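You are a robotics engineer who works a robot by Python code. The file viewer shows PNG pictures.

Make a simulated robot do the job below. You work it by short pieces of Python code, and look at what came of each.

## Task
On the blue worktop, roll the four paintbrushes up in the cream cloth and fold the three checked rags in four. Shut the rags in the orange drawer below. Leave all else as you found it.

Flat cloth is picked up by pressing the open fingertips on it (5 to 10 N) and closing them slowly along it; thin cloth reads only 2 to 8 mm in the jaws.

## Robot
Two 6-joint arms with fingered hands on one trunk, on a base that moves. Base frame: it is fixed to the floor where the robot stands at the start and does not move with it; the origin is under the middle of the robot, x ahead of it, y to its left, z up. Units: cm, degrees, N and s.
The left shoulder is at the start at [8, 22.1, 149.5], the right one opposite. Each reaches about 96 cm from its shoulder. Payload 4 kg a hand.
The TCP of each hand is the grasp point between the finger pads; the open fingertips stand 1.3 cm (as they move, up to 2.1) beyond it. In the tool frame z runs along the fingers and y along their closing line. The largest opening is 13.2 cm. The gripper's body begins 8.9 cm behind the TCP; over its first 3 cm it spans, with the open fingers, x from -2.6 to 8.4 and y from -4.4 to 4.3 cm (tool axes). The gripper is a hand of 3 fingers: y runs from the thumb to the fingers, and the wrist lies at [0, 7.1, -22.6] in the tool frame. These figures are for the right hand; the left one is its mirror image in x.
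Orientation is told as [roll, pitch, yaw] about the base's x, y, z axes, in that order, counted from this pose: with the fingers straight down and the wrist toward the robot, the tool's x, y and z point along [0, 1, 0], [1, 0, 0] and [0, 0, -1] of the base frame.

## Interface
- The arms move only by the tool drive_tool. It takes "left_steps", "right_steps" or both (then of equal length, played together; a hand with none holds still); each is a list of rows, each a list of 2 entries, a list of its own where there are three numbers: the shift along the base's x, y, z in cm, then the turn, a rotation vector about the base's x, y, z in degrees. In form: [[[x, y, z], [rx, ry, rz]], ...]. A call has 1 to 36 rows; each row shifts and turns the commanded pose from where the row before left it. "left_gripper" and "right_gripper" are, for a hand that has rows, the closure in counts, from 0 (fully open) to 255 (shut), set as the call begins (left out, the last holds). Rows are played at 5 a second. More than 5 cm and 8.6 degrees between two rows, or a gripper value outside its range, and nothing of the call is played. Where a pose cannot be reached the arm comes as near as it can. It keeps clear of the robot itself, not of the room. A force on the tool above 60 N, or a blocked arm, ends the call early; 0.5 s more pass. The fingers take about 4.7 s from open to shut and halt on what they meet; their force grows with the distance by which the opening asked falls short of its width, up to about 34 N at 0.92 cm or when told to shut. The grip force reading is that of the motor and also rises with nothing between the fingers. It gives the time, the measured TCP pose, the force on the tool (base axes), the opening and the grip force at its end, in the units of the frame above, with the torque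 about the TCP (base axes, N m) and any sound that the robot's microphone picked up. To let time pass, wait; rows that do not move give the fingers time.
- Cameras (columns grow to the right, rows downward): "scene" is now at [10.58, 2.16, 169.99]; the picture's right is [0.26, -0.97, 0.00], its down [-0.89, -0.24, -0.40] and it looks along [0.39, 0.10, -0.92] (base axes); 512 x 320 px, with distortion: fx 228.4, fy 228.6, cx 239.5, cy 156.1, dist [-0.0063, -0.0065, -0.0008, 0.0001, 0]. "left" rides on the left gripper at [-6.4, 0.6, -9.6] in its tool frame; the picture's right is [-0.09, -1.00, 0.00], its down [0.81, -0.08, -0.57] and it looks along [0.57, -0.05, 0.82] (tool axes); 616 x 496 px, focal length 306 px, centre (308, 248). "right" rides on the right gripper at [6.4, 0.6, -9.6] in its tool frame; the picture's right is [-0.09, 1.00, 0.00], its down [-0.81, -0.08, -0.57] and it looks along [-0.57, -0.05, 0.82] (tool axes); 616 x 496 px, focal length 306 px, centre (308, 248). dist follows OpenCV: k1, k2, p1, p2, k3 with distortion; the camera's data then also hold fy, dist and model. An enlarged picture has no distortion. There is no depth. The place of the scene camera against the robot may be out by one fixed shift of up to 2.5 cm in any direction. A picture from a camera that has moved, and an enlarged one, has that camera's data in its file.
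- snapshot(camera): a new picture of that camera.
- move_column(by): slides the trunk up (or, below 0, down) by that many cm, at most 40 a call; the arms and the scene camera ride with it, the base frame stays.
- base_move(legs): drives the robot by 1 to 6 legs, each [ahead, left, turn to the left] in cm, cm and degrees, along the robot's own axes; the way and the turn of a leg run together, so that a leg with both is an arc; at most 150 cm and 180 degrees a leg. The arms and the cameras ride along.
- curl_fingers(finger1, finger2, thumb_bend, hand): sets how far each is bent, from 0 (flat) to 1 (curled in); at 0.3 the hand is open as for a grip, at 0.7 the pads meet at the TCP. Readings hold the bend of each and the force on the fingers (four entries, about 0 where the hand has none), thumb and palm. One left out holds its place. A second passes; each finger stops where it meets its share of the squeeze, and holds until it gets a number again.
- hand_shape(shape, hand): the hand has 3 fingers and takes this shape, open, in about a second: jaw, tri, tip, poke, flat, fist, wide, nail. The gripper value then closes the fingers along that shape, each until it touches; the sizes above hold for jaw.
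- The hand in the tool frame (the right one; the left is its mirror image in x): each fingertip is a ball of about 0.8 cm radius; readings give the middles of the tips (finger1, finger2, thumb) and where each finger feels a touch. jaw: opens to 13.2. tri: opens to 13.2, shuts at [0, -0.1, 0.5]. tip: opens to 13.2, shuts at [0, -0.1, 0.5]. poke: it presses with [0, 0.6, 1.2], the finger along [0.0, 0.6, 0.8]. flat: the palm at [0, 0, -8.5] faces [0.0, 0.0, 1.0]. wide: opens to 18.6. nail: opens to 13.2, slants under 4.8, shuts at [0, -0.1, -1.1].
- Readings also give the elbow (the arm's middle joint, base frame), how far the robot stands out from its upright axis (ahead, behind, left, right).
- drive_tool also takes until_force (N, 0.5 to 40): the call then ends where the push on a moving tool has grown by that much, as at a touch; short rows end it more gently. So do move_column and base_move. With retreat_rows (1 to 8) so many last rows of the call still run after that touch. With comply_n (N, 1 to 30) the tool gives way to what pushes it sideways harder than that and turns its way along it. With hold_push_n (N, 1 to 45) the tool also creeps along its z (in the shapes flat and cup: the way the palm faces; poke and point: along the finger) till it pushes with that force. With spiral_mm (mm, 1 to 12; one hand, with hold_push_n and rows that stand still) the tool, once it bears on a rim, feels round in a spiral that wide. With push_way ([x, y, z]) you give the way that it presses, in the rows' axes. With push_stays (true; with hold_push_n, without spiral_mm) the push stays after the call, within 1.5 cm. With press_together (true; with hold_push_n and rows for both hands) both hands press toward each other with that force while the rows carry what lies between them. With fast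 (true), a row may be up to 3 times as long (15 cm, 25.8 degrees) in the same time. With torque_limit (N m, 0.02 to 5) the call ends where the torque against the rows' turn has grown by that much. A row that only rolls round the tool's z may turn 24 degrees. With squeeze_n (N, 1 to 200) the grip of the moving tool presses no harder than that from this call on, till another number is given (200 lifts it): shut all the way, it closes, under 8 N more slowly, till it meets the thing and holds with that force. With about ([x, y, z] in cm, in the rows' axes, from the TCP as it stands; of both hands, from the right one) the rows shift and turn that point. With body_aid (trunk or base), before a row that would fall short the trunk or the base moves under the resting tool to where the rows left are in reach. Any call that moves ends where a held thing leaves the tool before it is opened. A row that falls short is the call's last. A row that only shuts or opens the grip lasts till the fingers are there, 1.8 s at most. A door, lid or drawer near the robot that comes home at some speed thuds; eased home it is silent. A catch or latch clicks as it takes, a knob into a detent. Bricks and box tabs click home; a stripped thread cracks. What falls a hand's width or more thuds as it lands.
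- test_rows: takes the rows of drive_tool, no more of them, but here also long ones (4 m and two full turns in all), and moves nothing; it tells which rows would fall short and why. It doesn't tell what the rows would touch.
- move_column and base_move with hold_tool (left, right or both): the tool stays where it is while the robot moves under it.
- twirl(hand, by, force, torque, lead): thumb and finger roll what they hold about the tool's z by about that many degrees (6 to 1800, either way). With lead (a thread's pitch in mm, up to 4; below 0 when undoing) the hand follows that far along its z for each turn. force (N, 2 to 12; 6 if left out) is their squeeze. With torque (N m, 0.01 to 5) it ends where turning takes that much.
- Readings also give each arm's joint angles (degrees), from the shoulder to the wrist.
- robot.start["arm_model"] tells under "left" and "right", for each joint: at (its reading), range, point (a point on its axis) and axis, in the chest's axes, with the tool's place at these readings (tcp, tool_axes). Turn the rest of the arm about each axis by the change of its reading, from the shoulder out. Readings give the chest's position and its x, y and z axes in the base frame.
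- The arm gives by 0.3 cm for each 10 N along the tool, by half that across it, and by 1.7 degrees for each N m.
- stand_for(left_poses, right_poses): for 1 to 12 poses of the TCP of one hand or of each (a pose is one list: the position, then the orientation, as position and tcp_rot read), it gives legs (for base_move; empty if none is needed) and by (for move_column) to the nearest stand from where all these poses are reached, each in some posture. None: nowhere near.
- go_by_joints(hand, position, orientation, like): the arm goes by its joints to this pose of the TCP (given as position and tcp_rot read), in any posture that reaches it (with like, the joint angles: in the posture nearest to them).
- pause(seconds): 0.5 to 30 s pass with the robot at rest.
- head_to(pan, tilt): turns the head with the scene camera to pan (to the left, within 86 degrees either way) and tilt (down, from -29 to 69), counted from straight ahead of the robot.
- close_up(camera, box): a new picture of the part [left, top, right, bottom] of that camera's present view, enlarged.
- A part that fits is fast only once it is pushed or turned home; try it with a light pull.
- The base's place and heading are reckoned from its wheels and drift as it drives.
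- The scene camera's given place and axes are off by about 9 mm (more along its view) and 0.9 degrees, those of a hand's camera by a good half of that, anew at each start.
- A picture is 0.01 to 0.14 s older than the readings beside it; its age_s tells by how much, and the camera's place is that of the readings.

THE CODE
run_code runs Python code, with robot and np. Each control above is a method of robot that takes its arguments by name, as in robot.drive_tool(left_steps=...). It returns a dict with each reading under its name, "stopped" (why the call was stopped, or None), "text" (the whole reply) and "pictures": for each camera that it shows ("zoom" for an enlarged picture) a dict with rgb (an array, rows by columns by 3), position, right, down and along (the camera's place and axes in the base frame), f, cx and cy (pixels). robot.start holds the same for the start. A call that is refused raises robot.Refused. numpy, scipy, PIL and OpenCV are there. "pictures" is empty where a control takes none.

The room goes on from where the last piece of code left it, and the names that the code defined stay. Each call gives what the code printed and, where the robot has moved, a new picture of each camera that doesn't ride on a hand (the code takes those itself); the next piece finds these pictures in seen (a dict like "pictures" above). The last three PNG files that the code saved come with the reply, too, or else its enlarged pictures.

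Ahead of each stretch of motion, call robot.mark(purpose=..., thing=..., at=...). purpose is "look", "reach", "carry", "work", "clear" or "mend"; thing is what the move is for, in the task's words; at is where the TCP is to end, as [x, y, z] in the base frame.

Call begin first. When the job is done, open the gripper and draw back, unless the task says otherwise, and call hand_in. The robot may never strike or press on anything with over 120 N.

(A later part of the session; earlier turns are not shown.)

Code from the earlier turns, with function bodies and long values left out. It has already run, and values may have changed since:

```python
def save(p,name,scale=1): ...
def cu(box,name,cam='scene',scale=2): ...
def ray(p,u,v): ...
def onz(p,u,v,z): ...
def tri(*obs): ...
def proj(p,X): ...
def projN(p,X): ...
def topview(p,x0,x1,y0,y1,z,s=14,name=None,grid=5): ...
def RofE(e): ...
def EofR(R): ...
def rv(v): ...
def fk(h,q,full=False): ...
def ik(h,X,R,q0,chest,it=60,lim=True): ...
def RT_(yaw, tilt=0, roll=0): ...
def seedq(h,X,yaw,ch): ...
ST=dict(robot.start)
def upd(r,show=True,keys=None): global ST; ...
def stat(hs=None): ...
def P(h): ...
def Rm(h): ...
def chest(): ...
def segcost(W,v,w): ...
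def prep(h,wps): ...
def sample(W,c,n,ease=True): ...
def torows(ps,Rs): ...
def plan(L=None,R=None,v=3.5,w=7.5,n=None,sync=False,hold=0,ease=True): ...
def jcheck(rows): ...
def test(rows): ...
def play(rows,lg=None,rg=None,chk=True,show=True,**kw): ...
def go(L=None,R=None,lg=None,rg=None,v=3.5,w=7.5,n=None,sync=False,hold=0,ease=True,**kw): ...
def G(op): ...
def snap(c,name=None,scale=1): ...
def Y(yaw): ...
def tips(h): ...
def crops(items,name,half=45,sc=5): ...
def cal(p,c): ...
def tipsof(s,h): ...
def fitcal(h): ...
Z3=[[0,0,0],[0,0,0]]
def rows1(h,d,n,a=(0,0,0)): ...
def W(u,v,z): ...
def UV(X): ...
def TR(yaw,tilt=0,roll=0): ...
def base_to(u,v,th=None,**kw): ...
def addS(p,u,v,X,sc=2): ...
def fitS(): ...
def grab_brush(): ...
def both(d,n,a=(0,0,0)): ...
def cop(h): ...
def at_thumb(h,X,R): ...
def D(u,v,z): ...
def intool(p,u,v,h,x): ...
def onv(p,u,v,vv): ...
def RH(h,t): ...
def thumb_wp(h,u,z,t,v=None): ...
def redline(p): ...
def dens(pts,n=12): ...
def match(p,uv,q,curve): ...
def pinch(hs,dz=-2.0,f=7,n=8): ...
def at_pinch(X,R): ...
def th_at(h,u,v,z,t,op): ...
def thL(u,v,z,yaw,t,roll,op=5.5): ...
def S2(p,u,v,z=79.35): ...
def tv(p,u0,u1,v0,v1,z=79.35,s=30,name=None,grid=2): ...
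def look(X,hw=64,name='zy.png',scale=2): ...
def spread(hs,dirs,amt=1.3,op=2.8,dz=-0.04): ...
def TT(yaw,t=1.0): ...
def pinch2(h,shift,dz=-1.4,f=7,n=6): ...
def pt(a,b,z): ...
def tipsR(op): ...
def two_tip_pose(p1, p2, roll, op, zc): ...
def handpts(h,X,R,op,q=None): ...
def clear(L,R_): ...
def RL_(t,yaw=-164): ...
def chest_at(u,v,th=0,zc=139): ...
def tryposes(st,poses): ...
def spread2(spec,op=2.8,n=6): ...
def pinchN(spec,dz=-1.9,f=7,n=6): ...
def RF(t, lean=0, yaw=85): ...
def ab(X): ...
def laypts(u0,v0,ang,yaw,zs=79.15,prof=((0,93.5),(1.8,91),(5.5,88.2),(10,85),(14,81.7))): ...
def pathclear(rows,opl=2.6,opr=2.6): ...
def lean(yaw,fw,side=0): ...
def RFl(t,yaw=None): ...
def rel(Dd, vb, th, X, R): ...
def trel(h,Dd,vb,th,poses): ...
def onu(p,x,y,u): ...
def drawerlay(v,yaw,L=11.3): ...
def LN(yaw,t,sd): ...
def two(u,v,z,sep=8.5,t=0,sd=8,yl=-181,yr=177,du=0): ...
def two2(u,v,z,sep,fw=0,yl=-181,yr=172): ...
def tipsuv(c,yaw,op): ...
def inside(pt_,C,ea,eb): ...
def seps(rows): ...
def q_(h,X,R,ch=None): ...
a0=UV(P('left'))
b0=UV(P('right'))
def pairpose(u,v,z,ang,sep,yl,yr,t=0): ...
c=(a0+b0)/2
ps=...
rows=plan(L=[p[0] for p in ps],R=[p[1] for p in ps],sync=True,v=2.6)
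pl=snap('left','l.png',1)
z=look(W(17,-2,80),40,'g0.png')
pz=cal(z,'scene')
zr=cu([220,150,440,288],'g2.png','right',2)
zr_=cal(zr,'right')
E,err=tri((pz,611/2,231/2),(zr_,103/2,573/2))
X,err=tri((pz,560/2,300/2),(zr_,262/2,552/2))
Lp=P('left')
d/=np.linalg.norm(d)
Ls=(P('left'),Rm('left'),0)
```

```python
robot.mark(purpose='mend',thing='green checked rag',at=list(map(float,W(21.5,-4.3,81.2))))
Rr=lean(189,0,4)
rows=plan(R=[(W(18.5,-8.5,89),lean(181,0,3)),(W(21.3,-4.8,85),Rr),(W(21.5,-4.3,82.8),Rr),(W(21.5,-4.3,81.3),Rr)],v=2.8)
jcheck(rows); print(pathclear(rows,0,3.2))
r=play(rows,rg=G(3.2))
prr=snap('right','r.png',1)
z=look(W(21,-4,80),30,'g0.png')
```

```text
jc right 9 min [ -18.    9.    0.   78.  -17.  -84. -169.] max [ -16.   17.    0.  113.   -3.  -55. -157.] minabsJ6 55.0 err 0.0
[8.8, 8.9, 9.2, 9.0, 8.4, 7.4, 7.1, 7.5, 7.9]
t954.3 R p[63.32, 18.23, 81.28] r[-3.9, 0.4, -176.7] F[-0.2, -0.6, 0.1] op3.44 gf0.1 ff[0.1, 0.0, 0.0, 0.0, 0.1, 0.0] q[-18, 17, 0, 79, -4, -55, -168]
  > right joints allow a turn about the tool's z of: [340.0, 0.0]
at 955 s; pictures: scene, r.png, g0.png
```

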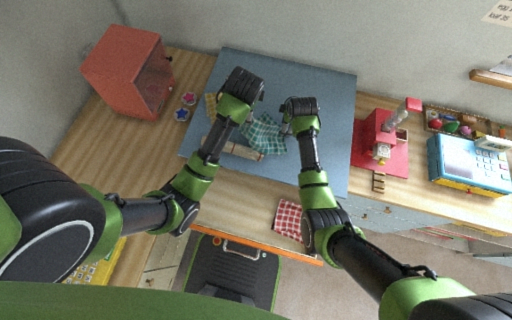

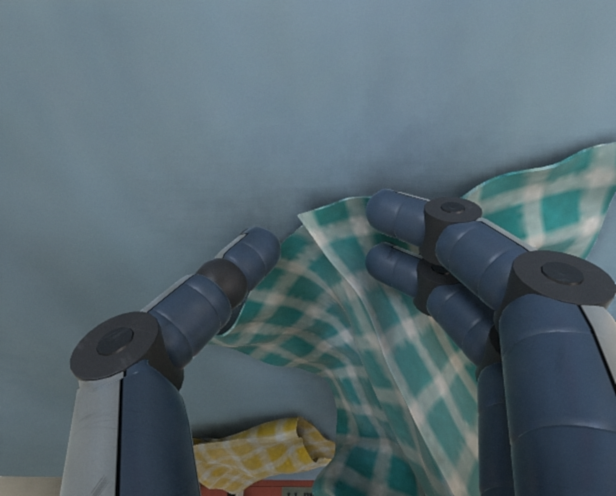

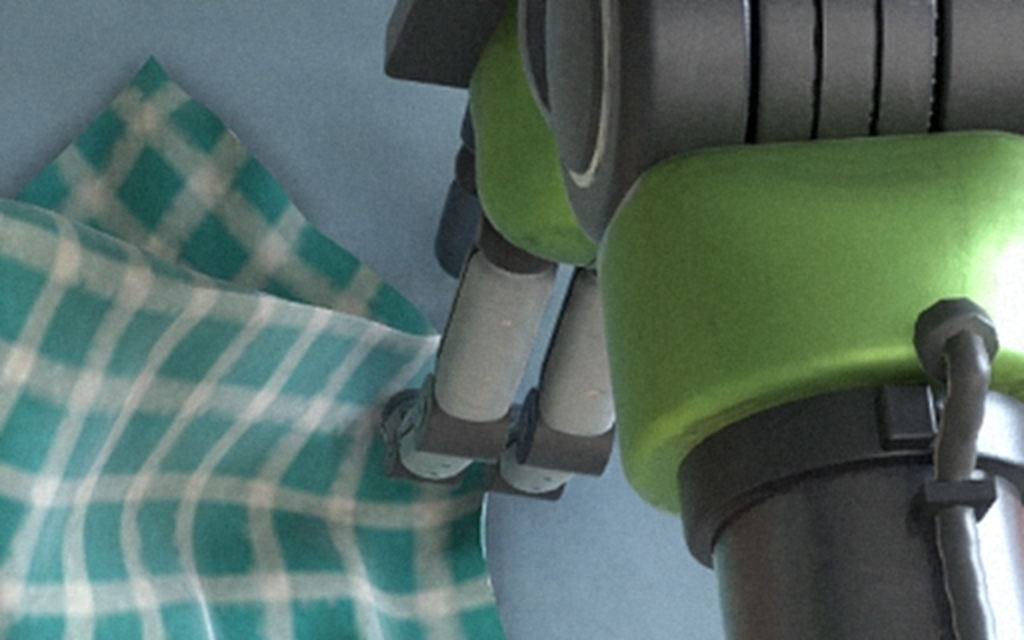

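```python
pr_=cal(prr,'right'); pz=cal(z,'scene')
print(UV(proj_inv) if 'proj_inv' in globals() else '')
print('pred',proj(pr_,E), proj(pr_,E+d*2.1), proj(pr_,E+d*4))
for zz in (81.07,80.6,80.2): print(UV(onz(pr_,298,214,zz)))
print([UV(t) for t in tips('right')])
```

```text
pred [307.56 214.5 ] [329.59 270.99] [349.99 323.31]
[22.62 -5.68 81.07]
[22.62 -5.37 80.6 ]
[22.62 -5.11 80.2 ]
[array([19.27, -5.83, 80.69]), array([18.95, -3.41, 80.83]), array([23.97, -3.87, 80.9 ])]
at 955 s; pictures: none, as the robot has not moved
```

```python
dd=D(-0.25,0.7,-0.3)/2
play({'right':[[list(dd),[0,0,0]]]*2},chk=False,show=False)
play({'right':[Z3]*6},rg=255,squeeze_n=7,chk=False)
play({'right':[Z3]*1},rg=255,squeeze_n=20,chk=False,show=False)
go(R=[(W(20.2,-5.2,85.5),lean(187,0,3))],n=4)
prr=snap('right','r.png',1)
z=look(W(18,0,84),44,'g0.png')
```

```text
> right joints allow a turn about the tool's z of: [190.0, 0.0]
t960.6 R p[63.16, 18.95, 80.96] r[-3.9, 0.4, -176.7] F[-0.2, -1.0, 0.2] op0.0 gf6.3 ff[0.0, 0.0, 0.1, 0.0, 0.0, 0.1] q[-19, 17, 0, 79, -5, -55, -167]
  > right joints allow a turn about the tool's z of: [190.0, 0.0]
  > right joints allow a turn about the tool's z of: [190.0, 0.0]
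t962.6 R p[61.84, 17.38, 85.5] r[-3.1, 0.6, -178.5] F[0.0, -0.3, -1.0] op0.0 gf19.8 ff[0.0, 0.1, 0.0, 0.0, 0.0, 0.0] q[-18, 14, 0, 89, -6, -63, -167]
  > right joints allow a turn about the tool's z of: [110.0, 0.0]
at 963 s; pictures: scene, r.png, g0.png
```

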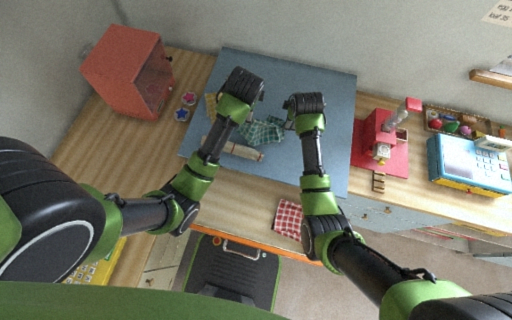

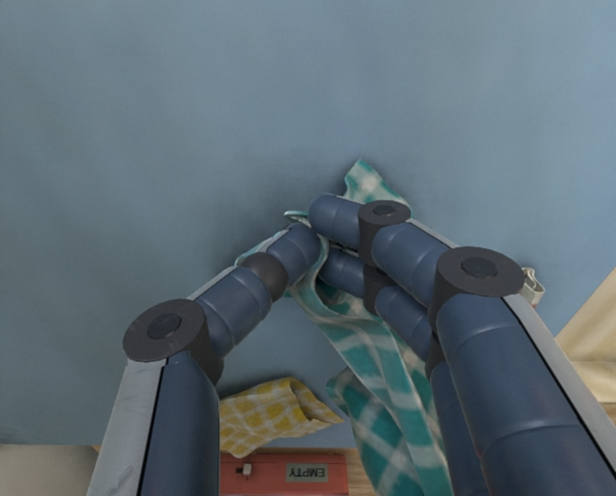

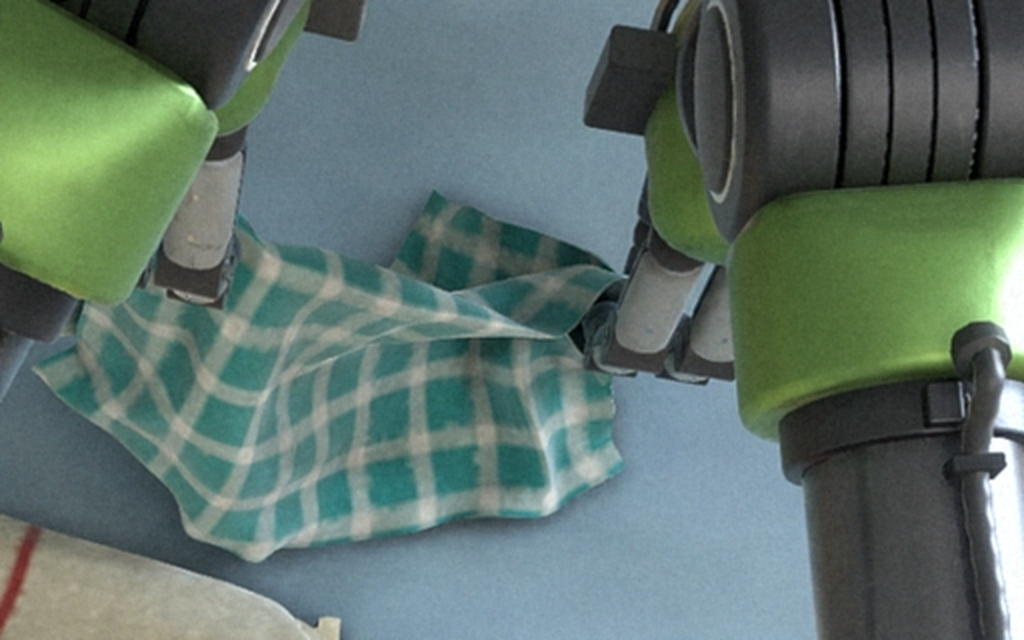

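```python
robot.mark(purpose='work',thing='green checked rag',at=list(map(float,W(14,-11.2,96))))
rows=plan(L=[(W(13.6,9.1,95.6),TR(-180)),(W(14,9.1,96),TR(-180))],R=[(W(18,-8.8,91),lean(182,0,2)),(W(14,-11.2,96),TR(177))],sync=True,v=2.4)
jcheck(rows); print(seps(rows))
r=play(rows)
prr=snap('right','r.png',1); pl=snap('left','l.png',1)
z=look(W(14,-1,89),52,'g0.png')
```

```text
jc left 8 min [ -18.    9.    0.  114.  -12.  -85. -165.] max [ -18.   10.    0.  114.  -11.  -85. -165.] minabsJ6 85.0 err 0.0
  jc right 8 min [ -18.   10.    0.   90.  -13.  -86. -167.] max [ -16.   15.    0.  114.   -6.  -65. -164.] minabsJ6 65.0 err 0.0
[18.7, 18.7, 18.8, 19.0, 19.3, 19.6, 20.1, 20.3]
t965.4 L p[57.16, 32.2, 95.91] r[0.0, 0.2, 174.1] F[-0.1, 0.1, 0.7] op0.81 gf20.0 ff[0.0, 0.1, 0.0, 0.0, 0.0, 0.0] q[-18, 10, 0, 114, -12, -85, -165]
t965.4 R p[55.25, 12.03, 96.0] r[0.0, -0.2, 171.4] F[0.1, -0.1, -1.3] op0.0 gf20.5 ff[0.0, 0.1, 0.0, 0.0, 0.0, 0.0] q[-16, 10, 0, 115, -12, -86, -164]
  > left joints allow a turn about the tool's z of: [0.0, -70.0]
  > right joints allow a turn about the tool's z of: [60.0, 0.0]
at 966 s; pictures: scene, r.png, l.png, g0.png
```

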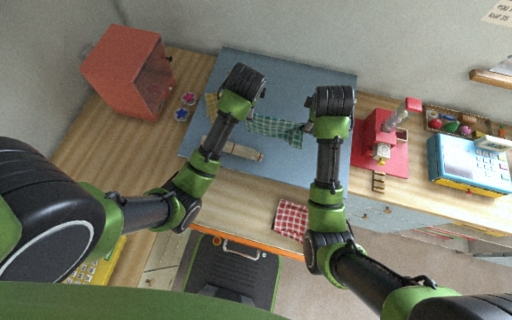

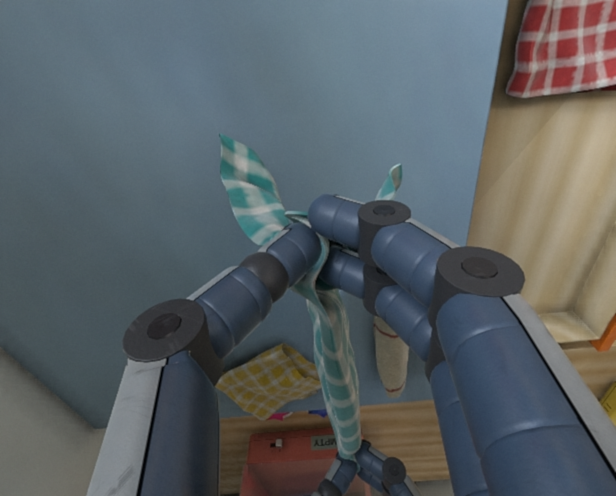

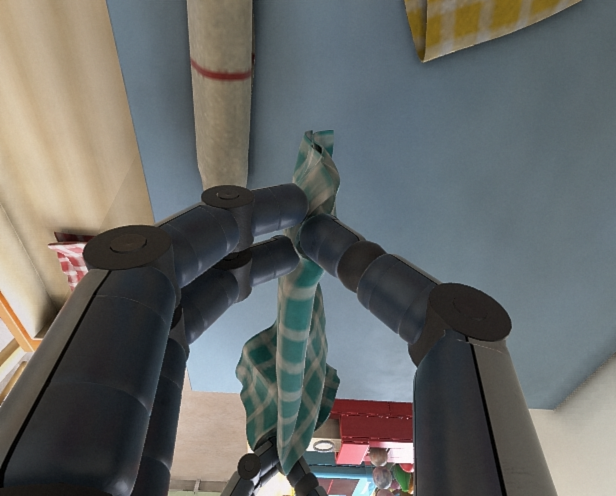

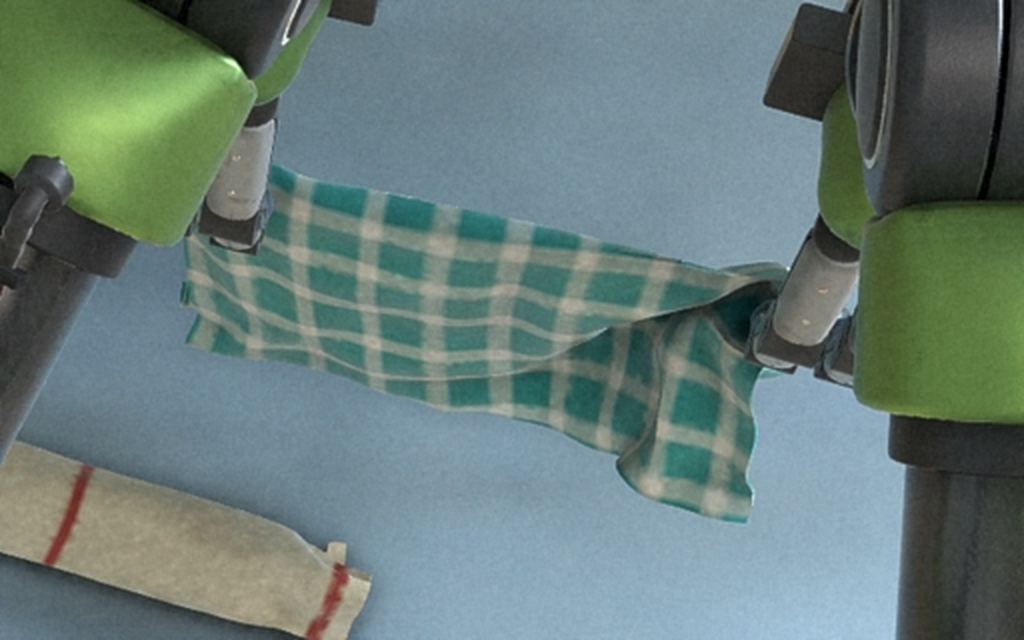

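```python
pz=cal(z,'scene'); pr_=cal(prr,'right'); pl_=cal(pl,'left')
X,e=tri((pz,746/2,520/2),(pr_,400,166)); print('nearR',UV(X),e)
X,e=tri((pz,779/2,373/2),(pr_,221,134)); print('farR',UV(X),e)
X,e=tri((pz,186/2,343/2),(pl_,307,131)); print('L1',UV(X),e)
X,e=tri((pz,181/2,303/2),(pl_,333,131)); print('L2',UV(X),e)
play({'right':[[list(D(0,-0.3,0)),[0,0,0]]]*3},chk=False)
prr=snap('right','r.png',1); pl=snap('left','l.png',1)
z=look(W(14,-1,89),52,'g0.png')
```

```text
nearR [  9.7  -11.46  89.55] [0.10059177846125375, 0.10059177846123435]
farR [ 20.5  -12.98  82.53] [0.27604107651727433, 0.276041076517258]
L1 [14.12  9.85 84.19] [0.003268481613055767, 0.003268481613042702]
L2 [15.7  10.3  84.63] [0.1985313620590155, 0.19853136205901684]
t971.0 R p[55.09, 11.05, 95.97] r[0.0, -0.2, 171.4] F[0.5, 1.7, -1.0] op0.0 gf20.1 ff[0.0, 0.0, 0.0, 0.0, 0.1, 0.0] q[-15, 9, 0, 115, -12, -86, -165]
  > right joints allow a turn about the tool's z of: [70.0, 0.0]
at 972 s; pictures: scene, r.png, l.png, g0.png
```

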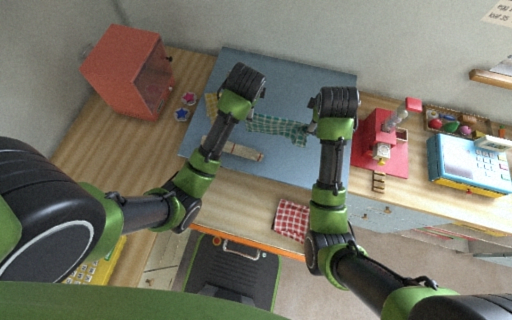

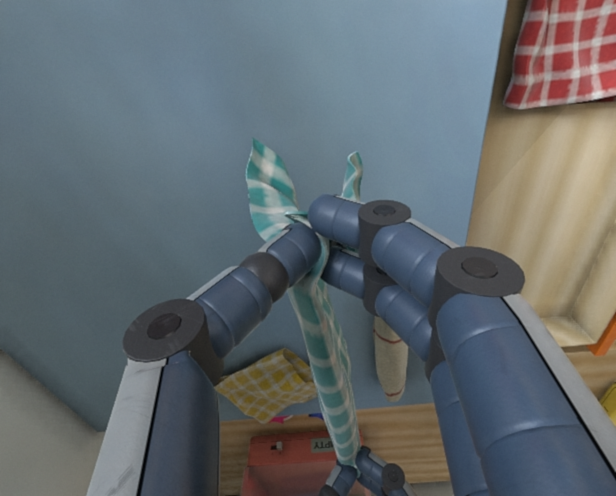

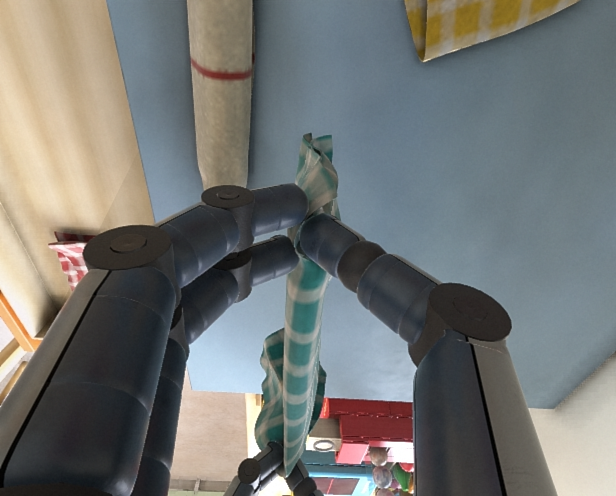

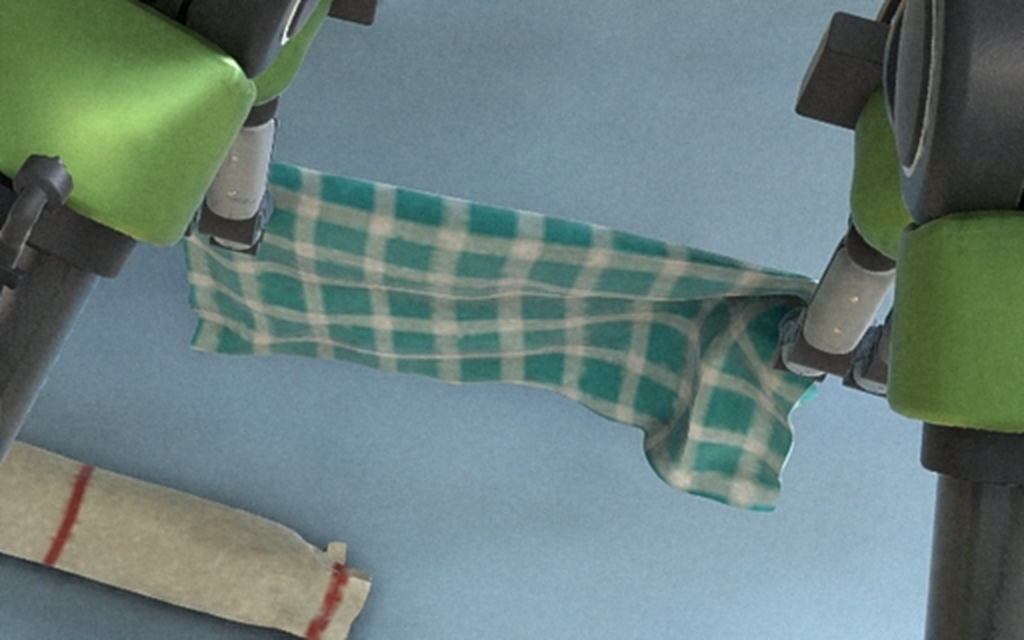

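```python
robot.mark(purpose='work',thing='green checked rag',at=list(map(float,W(26.5,-12,81.8))))
vl=UV(P('left'))[1]; vr=UV(P('right'))[1]; print(vl,vr)
prof=[(13.2,93.6),(13.5,91.3),(15.8,90.1),(18.8,88.1),(22.7,85),(26.5,81.9)]
L=[(W(u,vl,zz),TR(-180)) for u,zz in prof]; R=[(W(u,vr,zz),TR(177)) for u,zz in prof]
rows=plan(L=L,R=R,sync=True,v=1.9)
jcheck(rows)
r=play(rows)
prr=snap('right','r.png',1); pl=snap('left','l.png',1)
z=look(W(21,-1.5,80),52,'g0.png')
```

```text
9.021409394496422 -12.187895158643562
  jc left 14 min [ -18.    7.    0.   70.  -12.  -84. -165.] max [ -14.   24.    0.  114.  -11.  -55. -163.] minabsJ6 55.0 err 0.0
  jc right 14 min [ -16.    6.    0.   71.  -12.  -85. -165.] max [ -12.   23.    0.  114.  -11.  -55. -162.] minabsJ6 55.0 err 0.0
t975.2 L p[69.56, 30.94, 81.94] r[0.1, 0.1, 174.6] F[-0.4, -1.7, 1.1] op0.81 gf20.2 ff[0.1, 0.0, 0.0, 0.0, 0.0, 0.0] q[-14, 23, 0, 71, -11, -55, -162]
t975.2 R p[67.47, 9.87, 81.89] r[0.0, -0.3, 171.4] F[-0.7, 1.3, 0.1] op0.0 gf20.0 ff[0.0, 0.1, 0.0, 0.0, 0.1, 0.0] q[-12, 22, 0, 72, -11, -56, -162]
  > left joints allow a turn about the tool's z of: [0.0, -100.0]
  > right joints allow a turn about the tool's z of: [110.0, 0.0]
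at 975 s; pictures: scene, r.png, l.png, g0.png
```

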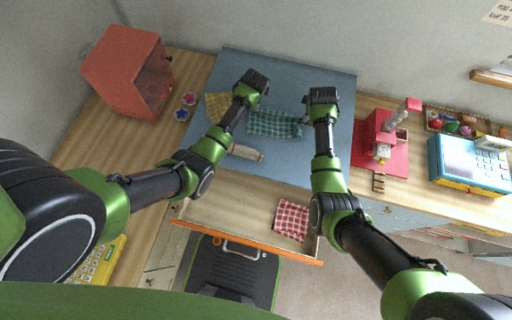

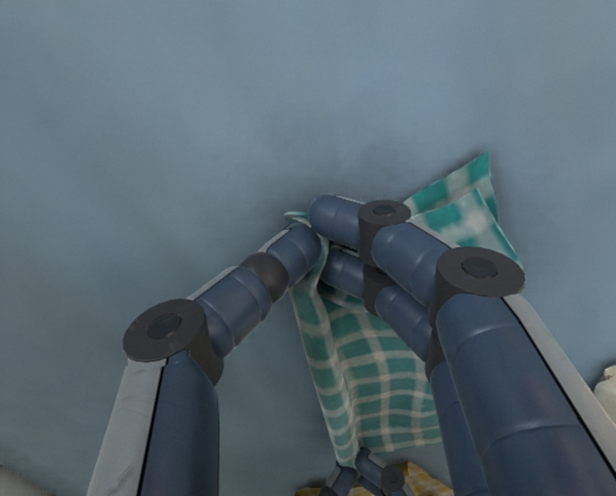

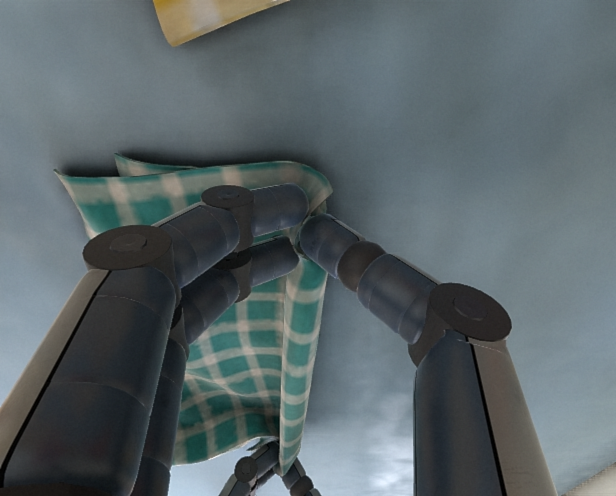

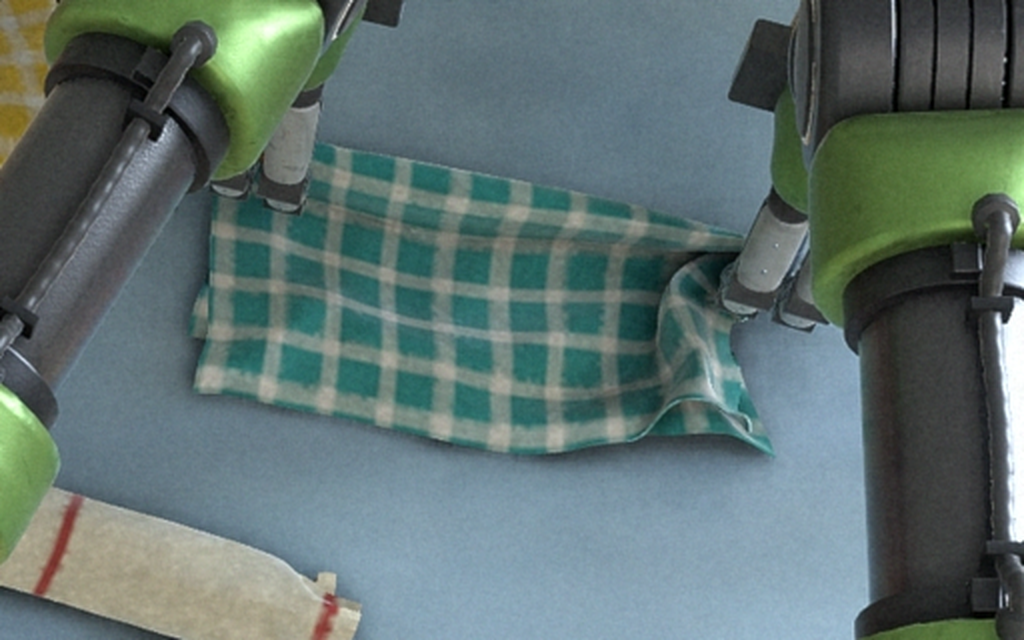

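```python
robot.mark(purpose='clear',thing='green checked rag',at=list(map(float,W(24,-20,88))))
l0=[[list(D(0.3,-0.15,-0.3)),[0,0,0]]]*2; r0=[[list(D(0.3,0.15,-0.3)),[0,0,0]]]*2
play({'left':l0,'right':r0},chk=False,show=False)
play({'left':[Z3]+[[list(D(0.4,0.15,0.07)),[0,0,0]]]*4,'right':[Z3]+[[list(D(0.4,-0.4,0.03)),[0,0,0]]]*4},lg=G(2.6),rg=G(2.6),chk=False)
prr=snap('right','r.png',1); pl=snap('left','l.png',1)
z=look(W(21,-1.5,80),52,'g0.png')
```

```text
> left joints allow a turn about the tool's z of: [0.0, -90.0]
  > right joints allow a turn about the tool's z of: [100.0, 0.0]
t978.2 L p[71.8, 31.08, 81.62] r[0.1, 0.1, 174.6] F[-0.2, -0.2, 0.6] op2.59 gf0.1 ff[0.0, 0.0, 0.1, 0.1, 0.0, 0.1] q[-13, 27, 0, 65, -11, -52, -163]
t978.2 R p[69.54, 8.34, 81.35] r[0.0, -0.3, 171.4] F[0.0, -0.1, -0.7] op2.59 gf0.0 ff[0.0, 0.1, 0.0, 0.0, 0.1, 0.0] q[-10, 26, 0, 66, -10, -53, -164]
  > left joints allow a turn about the tool's z of: [0.0, -80.0]
  > right joints allow a turn about the tool's z of: [90.0, 0.0]
at 978 s; pictures: scene, r.png, l.png, g0.png
```

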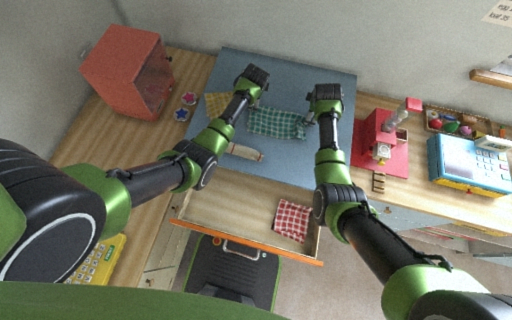

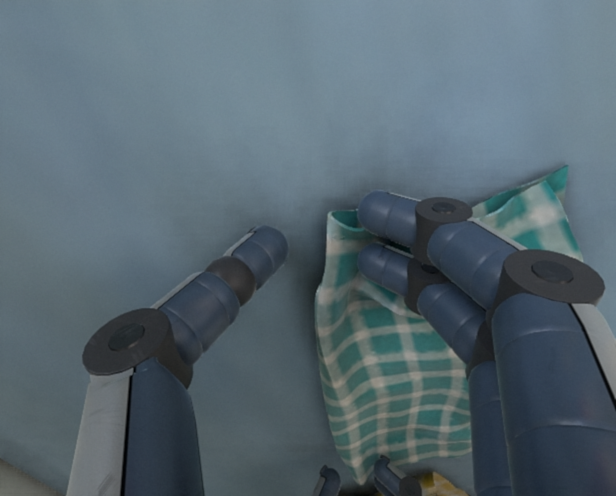

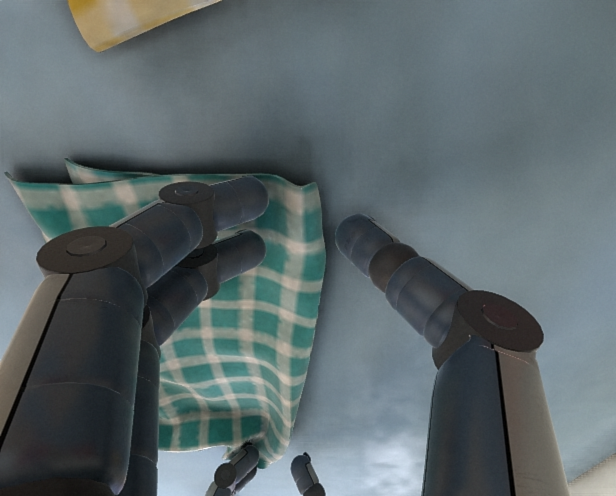

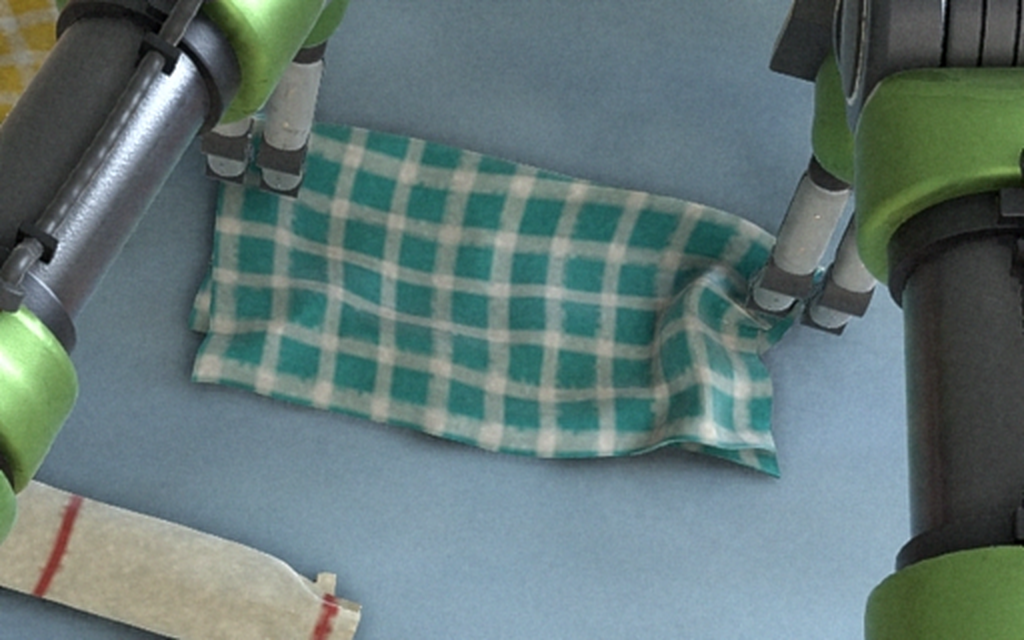

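```python
robot.mark(purpose='reach',thing='green checked rag',at=list(map(float,W(21.5,9.7,84))))
rows=plan(L=[(W(28.8,9.4,84),TR(-178)),(W(25.5,10,85.5),TR(-135)),(W(21.8,10,84.2),lean(-92,4))],
          R=[(W(28.6,-14.2,84.5),TR(176)),(W(20,-21,89),TR(168)),(W(6,-29,90),TR(158))],sync=True,v=3.5,w=8)
jcheck(rows); print(pathclear(rows,4.3,2.6))
r=play(rows,lg=G(4.3))
pl=snap('left','l.png',1)
z=look(W(21,-1.5,80),52,'g0.png'); pz=cal(z,'scene'); pl_=cal(pl,'left')
tv(pz,10,34,-18,14,79.5,32,'g1.png')
```

```text
jc left 14 min [ -20.   27.    0.   66.  -41. -102. -163.] max [-13.  28.   0.  70. -11. -54. -77.] minabsJ6 54.0 err 0.0
  jc right 14 min [ -10.   -7.    0.   68.  -11.  -77. -166.] max [   7.   26.    0.  123.  -10.  -55. -164.] minabsJ6 55.0 err 0.0
[11.6, 11.8, 11.8, 12.1, 12.7, 13.4, 14.4, 15.4, 16.7, 18.2, 19.9, 21.9, 23.8, 24.8]
t982.2 L p[64.95, 32.4, 84.19] r[3.7, 0.3, -97.4] F[0.4, -0.3, 1.3] op4.17 gf0.0 ff[0.0, 0.0, 0.1, 0.0, 0.0, 0.0] q[-20, 28, 0, 68, -40, -103, -77]
t982.2 R p[45.53, -4.86, 90.12] r[0.1, 0.1, 152.4] F[0.1, -0.5, -1.0] op2.59 gf0.1 ff[0.1, 0.1, 0.0, 0.0, 0.1, 0.1] q[7, -7, 0, 123, -10, -77, -166]
  > left joints allow a turn about the tool's z of: [90.0, -20.0]
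  > right joints allow a turn about the tool's z of: [70.0, 0.0]
at 982 s; pictures: scene, l.png, g0.png, g1.png
```

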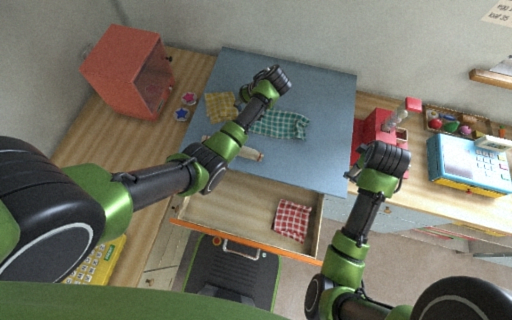

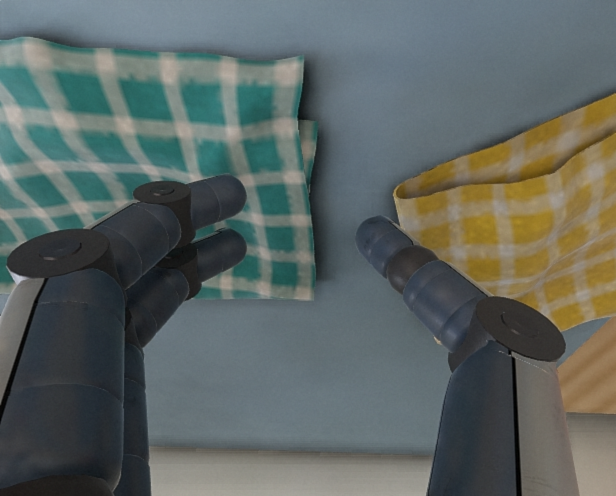

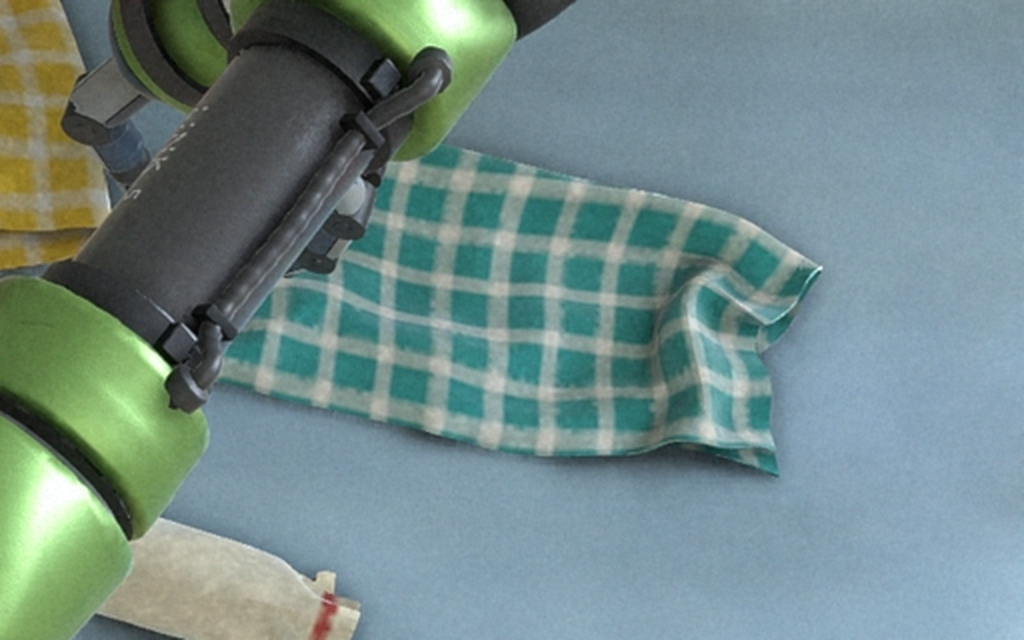

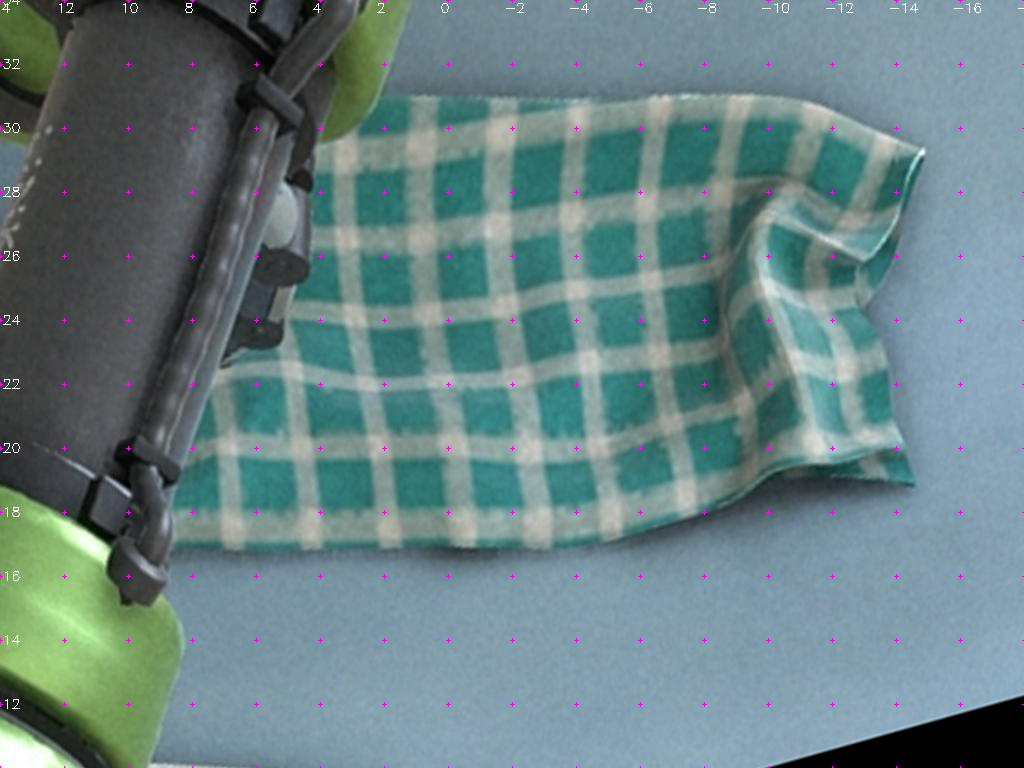

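```python
for q in [(304,57),(318,122),(315,299),(313,220),(200,299),(150,52),(394,186)]: print(q,UV(onz(pl_,*q,79.6)))
tv(pl_,12,34,0,16,79.5,36,'g1.png')
ch=chest_at(-32,-0.3)
for X,R_ in [((24,9,80.5),TT(-90,2.5)),((24,0,85.7),lean(-90,8)),((24,-9.5,82.2),lean(-90,8)),((24,-12.5,82),lean(-90,8))]: print(X,q_('left',X,R_,ch))
print(q_('left',(29.3,-4,80.5),LN(-181,7,-8),ch),q_('right',(29.3,-12,80.5),LN(177,7,8),ch))
print(UV(ST['right_elbow']),UV(ST['left_elbow']))
```

```text
(304, 57) [16.47  9.75 79.6 ]
(318, 122) [18.84 10.49 79.6 ]
(315, 299) [30.25 11.28 79.6 ]
(313, 220) [23.94 10.67 79.6 ]
(200, 299) [30.86  3.56 79.6 ]
(150, 52) [16.71  3.85 79.6 ]
(394, 186) [21.63 14.52 79.6 ]
(24, 9, 80.5) (array([ -21.,   22.,    0.,   71.,  -36., -105.,  -74.]), 0.0)
(24, 0, 85.7) (array([ -33.,   24.,    0.,   74.,  -40., -112.,  -66.]), 0.0)
(24, -9.5, 82.2) (array([ -40.,   36.,    0.,   49.,  -35., -106.,  -50.]), 0.0)
(24, -12.5, 82) (array([ -42.,   42.,    0.,   38.,  -34., -103.,  -46.]), 0.0)
(array([ -24.,   26.,    0.,   65.,   -7.,  -57., -152.]), 0.0) (array([  -9.,   18.,    0.,   76.,    0.,  -61., -166.]), 0.0)
[-32.94 -22.12 101.3 ] [-12.52  14.82 107.5 ]
at 982 s; pictures: g1.png
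```

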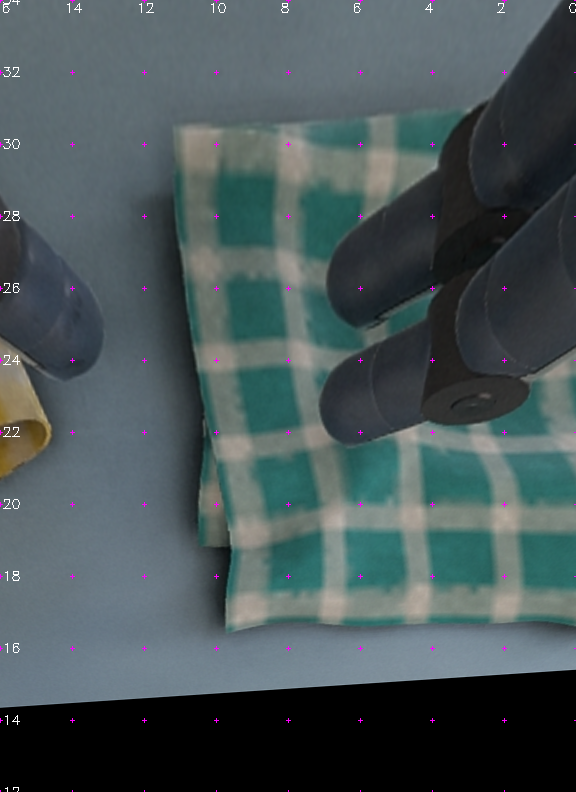

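```python
robot.mark(purpose='reach',thing='green checked rag',at=list(map(float,W(23.9,8.3,80.6))))
r=base_to(-32,0.06,hold_tool='left')
print(UV(P('left')))
Rl=TT(-86,2.5)
rows=plan(L=[(W(23.7,8.5,83),Rl),(W(23.9,8.3,81.7),Rl)],v=2.5)
r=play(rows)
pl=snap('left','l.png',1); pl_=cal(pl,'left')
tv(pl_,14,34,0,16,79.5,36,'g1.png')
print([UV(t) for t in tips('left')])
```

```text
t984.5 L p[64.97, 32.3, 84.28] r[3.8, 0.3, -97.3] F[0.6, -0.2, 1.2] op4.17 gf0.0 ff[0.0, 0.0, 0.0, 0.0, 0.0, 0.0] q[-24, 15, 0, 86, -41, -110, -78]
t984.5 R p[53.47, -5.53, 90.14] r[0.1, 0.1, 152.5] F[0.3, 0.1, -1.2] op2.59 gf0.1 ff[0.0, 0.0, 0.1, 0.1, 0.0, 0.1] q[7, -7, 0, 123, -10, -77, -166]
base [-31.94  -0.04   0.  ] -0.1517294424914466
[21.79  9.92 84.28]
t985.5 L p[66.94, 30.48, 81.66] r[0.0, -2.3, -91.5] F[0.5, 0.1, 1.3] op4.17 gf0.0 ff[0.0, 0.0, 0.1, 0.0, 0.0, 0.1] q[-22, 22, 0, 72, -36, -109, -71]
  > left joints allow a turn about the tool's z of: [100.0, -10.0]
[array([22.93,  5.23, 81.2 ]), array([25.34,  5.48, 81.26]), array([23.73, 11.28, 81.13])]
at 985 s; pictures: scene, l.png, g1.png
```

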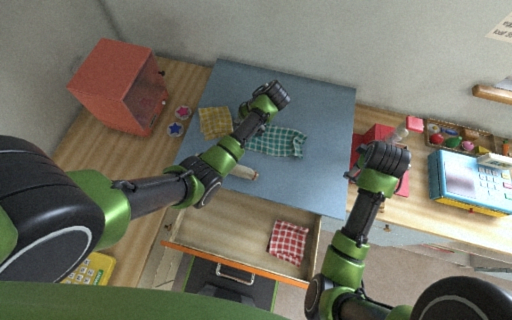

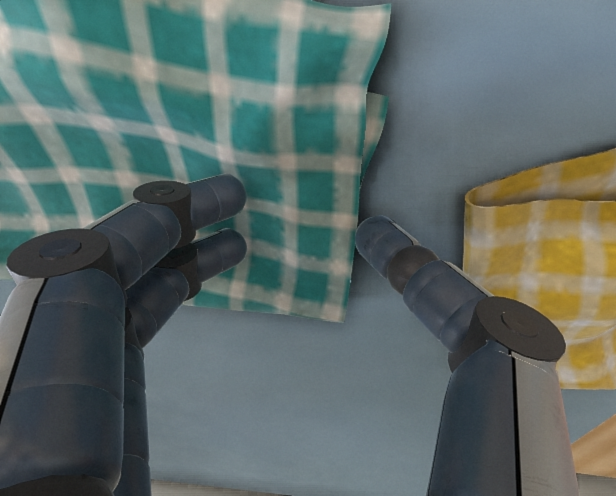

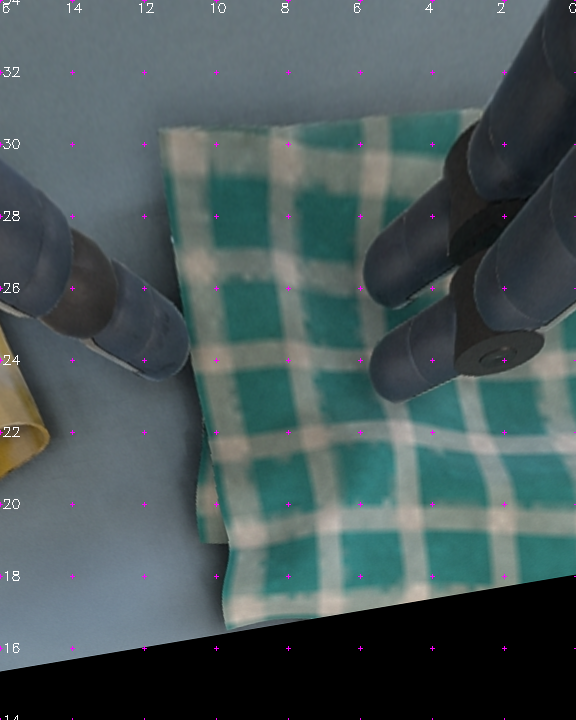

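```python
r=pinch2('left',D(0.14,-2.0,0),dz=-1.5,f=7,n=6)
play({'left':[Z3]*1},lg=255,squeeze_n=20,chk=False,show=False)
robot.mark(purpose='work',thing='green checked rag',at=list(map(float,W(24,-8.5,82.3))))
p0=UV(P('left')); print(p0)
go(L=[(W(p0[0],p0[1]-0.8,82.8),lean(-86.5,2)),(W(p0[0],p0[1]-2.3,84.6),lean(-87,5))],v=1.5)
pl=snap('left','l.png',1)
z=look(W(23,-1.5,80),52,'g0.png')
```

```text
STOPPED: stopped in row 4 (left hand): the force on the tool changed by as much as was asked; the commanded pose now lies on the row's line, as far along as the tool got
  > left joints allow a turn about the tool's z of: [100.0, -10.0]
  > stopped in row 4 (left hand): the force on the tool changed by as much as was asked; the commanded pose now lies on the row's line, as far along as the tool got
  > left joints allow a turn about the tool's z of: [100.0, -10.0]
cop (array([-0.09,  0.9 ,  6.9 ]), array([-2.3 ,  1.21])) [array([22.92,  5.27, 80.05]), array([25.33,  5.52, 80.12]), array([23.71, 11.32, 80.02])]
t990.4 L p[66.97, 28.47, 80.66] r[0.1, -2.3, -91.5] F[-0.1, -0.3, 7.2] op0.0 gf6.8 ff[0.0, 0.0, 0.0, 0.1, 0.5, 0.0] q[-24, 24, 0, 68, -35, -108, -68]
  > left joints allow a turn about the tool's z of: [100.0, -10.0]
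  > left joints allow a turn about the tool's z of: [100.0, -10.0]
[24.16  6.29 80.61]
t992.8 L p[66.68, 26.22, 84.37] r[4.9, -0.3, -92.5] F[0.3, 0.4, 0.3] op0.0 gf19.8 ff[0.0, 0.0, 0.1, 0.0, 0.1, 0.1] q[-28, 23, 0, 75, -39, -112, -68]
  > left joints allow a turn about the tool's z of: [100.0, 0.0]
at 993 s; pictures: scene, l.png, g0.png
```

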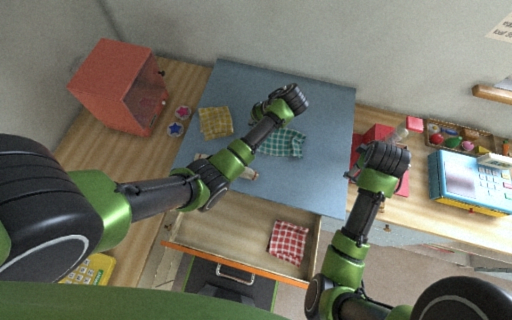

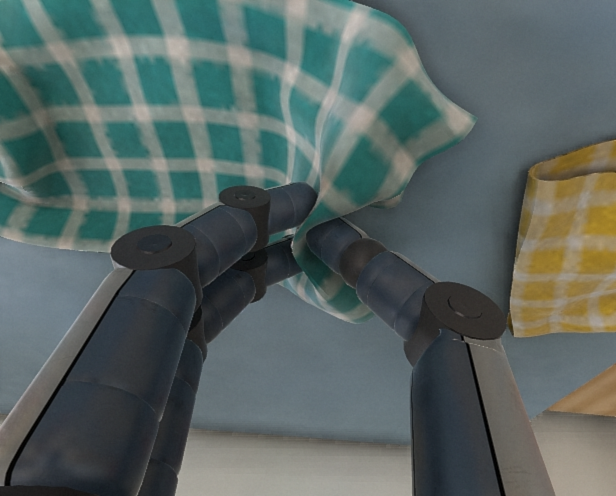

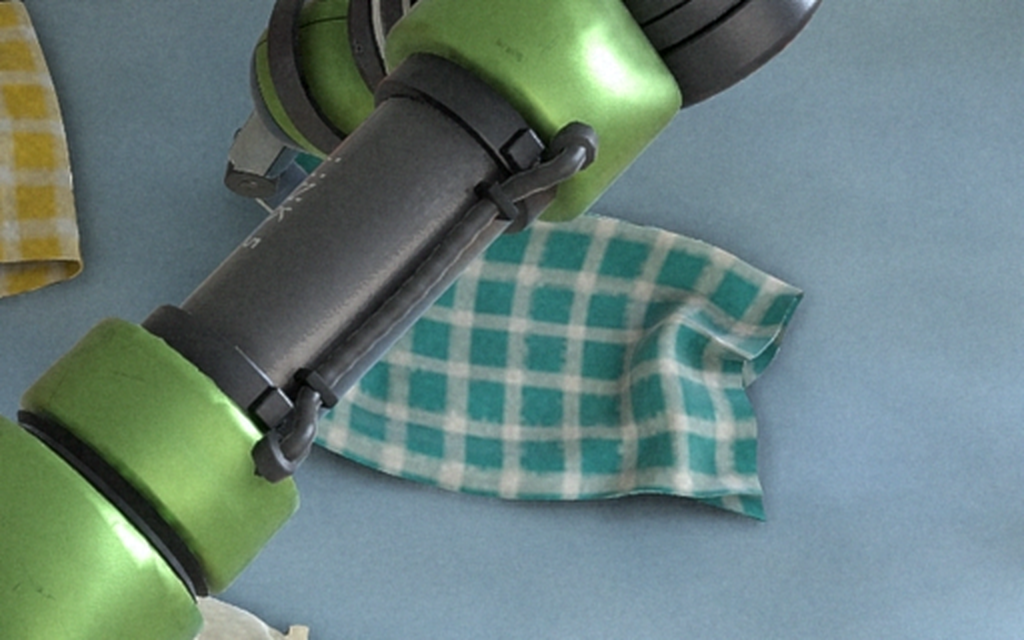

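```python
rows=plan(L=[(W(24.1,1,85.5),lean(-88,9)),(W(24.1,-3,85.5),lean(-89,10)),(W(24.1,-6.3,84.2),lean(-90,9)),(W(24.1,-8.3,82.9),lean(-90,8))],v=1.8)
jcheck(rows); print(clear((W(24.1,-11.5,82.3),lean(-90,8),2.8),(P('right'),Rm('right'),2.6)))
r=play(rows)
pl=snap('left','l.png',1); pl_=cal(pl,'left')
z=look(W(23,-6,80),44,'g0.png')
tv(pl_,14,34,-18,4,79.7,36,'g1.png')
```

```text
jc left 10 min [ -40.   23.    0.   54.  -40. -112.  -67.] max [ -29.   34.    0.   76.  -36. -108.  -53.] minabsJ6 108.0 err 0.0
(np.float64(2.4), 25, 23, 'lowR', 91.0, array([   7.,   -7.,    0.,  123.,  -10.,  -77., -166.]))
t995.8 L p[65.5, 13.92, 82.88] r[7.8, -0.2, -95.6] F[0.7, 0.0, 1.0] op0.0 gf19.9 ff[0.0, 0.0, 0.1, 0.0, 0.1, 0.0] q[-40, 34, 0, 55, -36, -108, -53]
  > left joints allow a turn about the tool's z of: [110.0, -20.0]
at 996 s; pictures: scene, l.png, g0.png, g1.png
```

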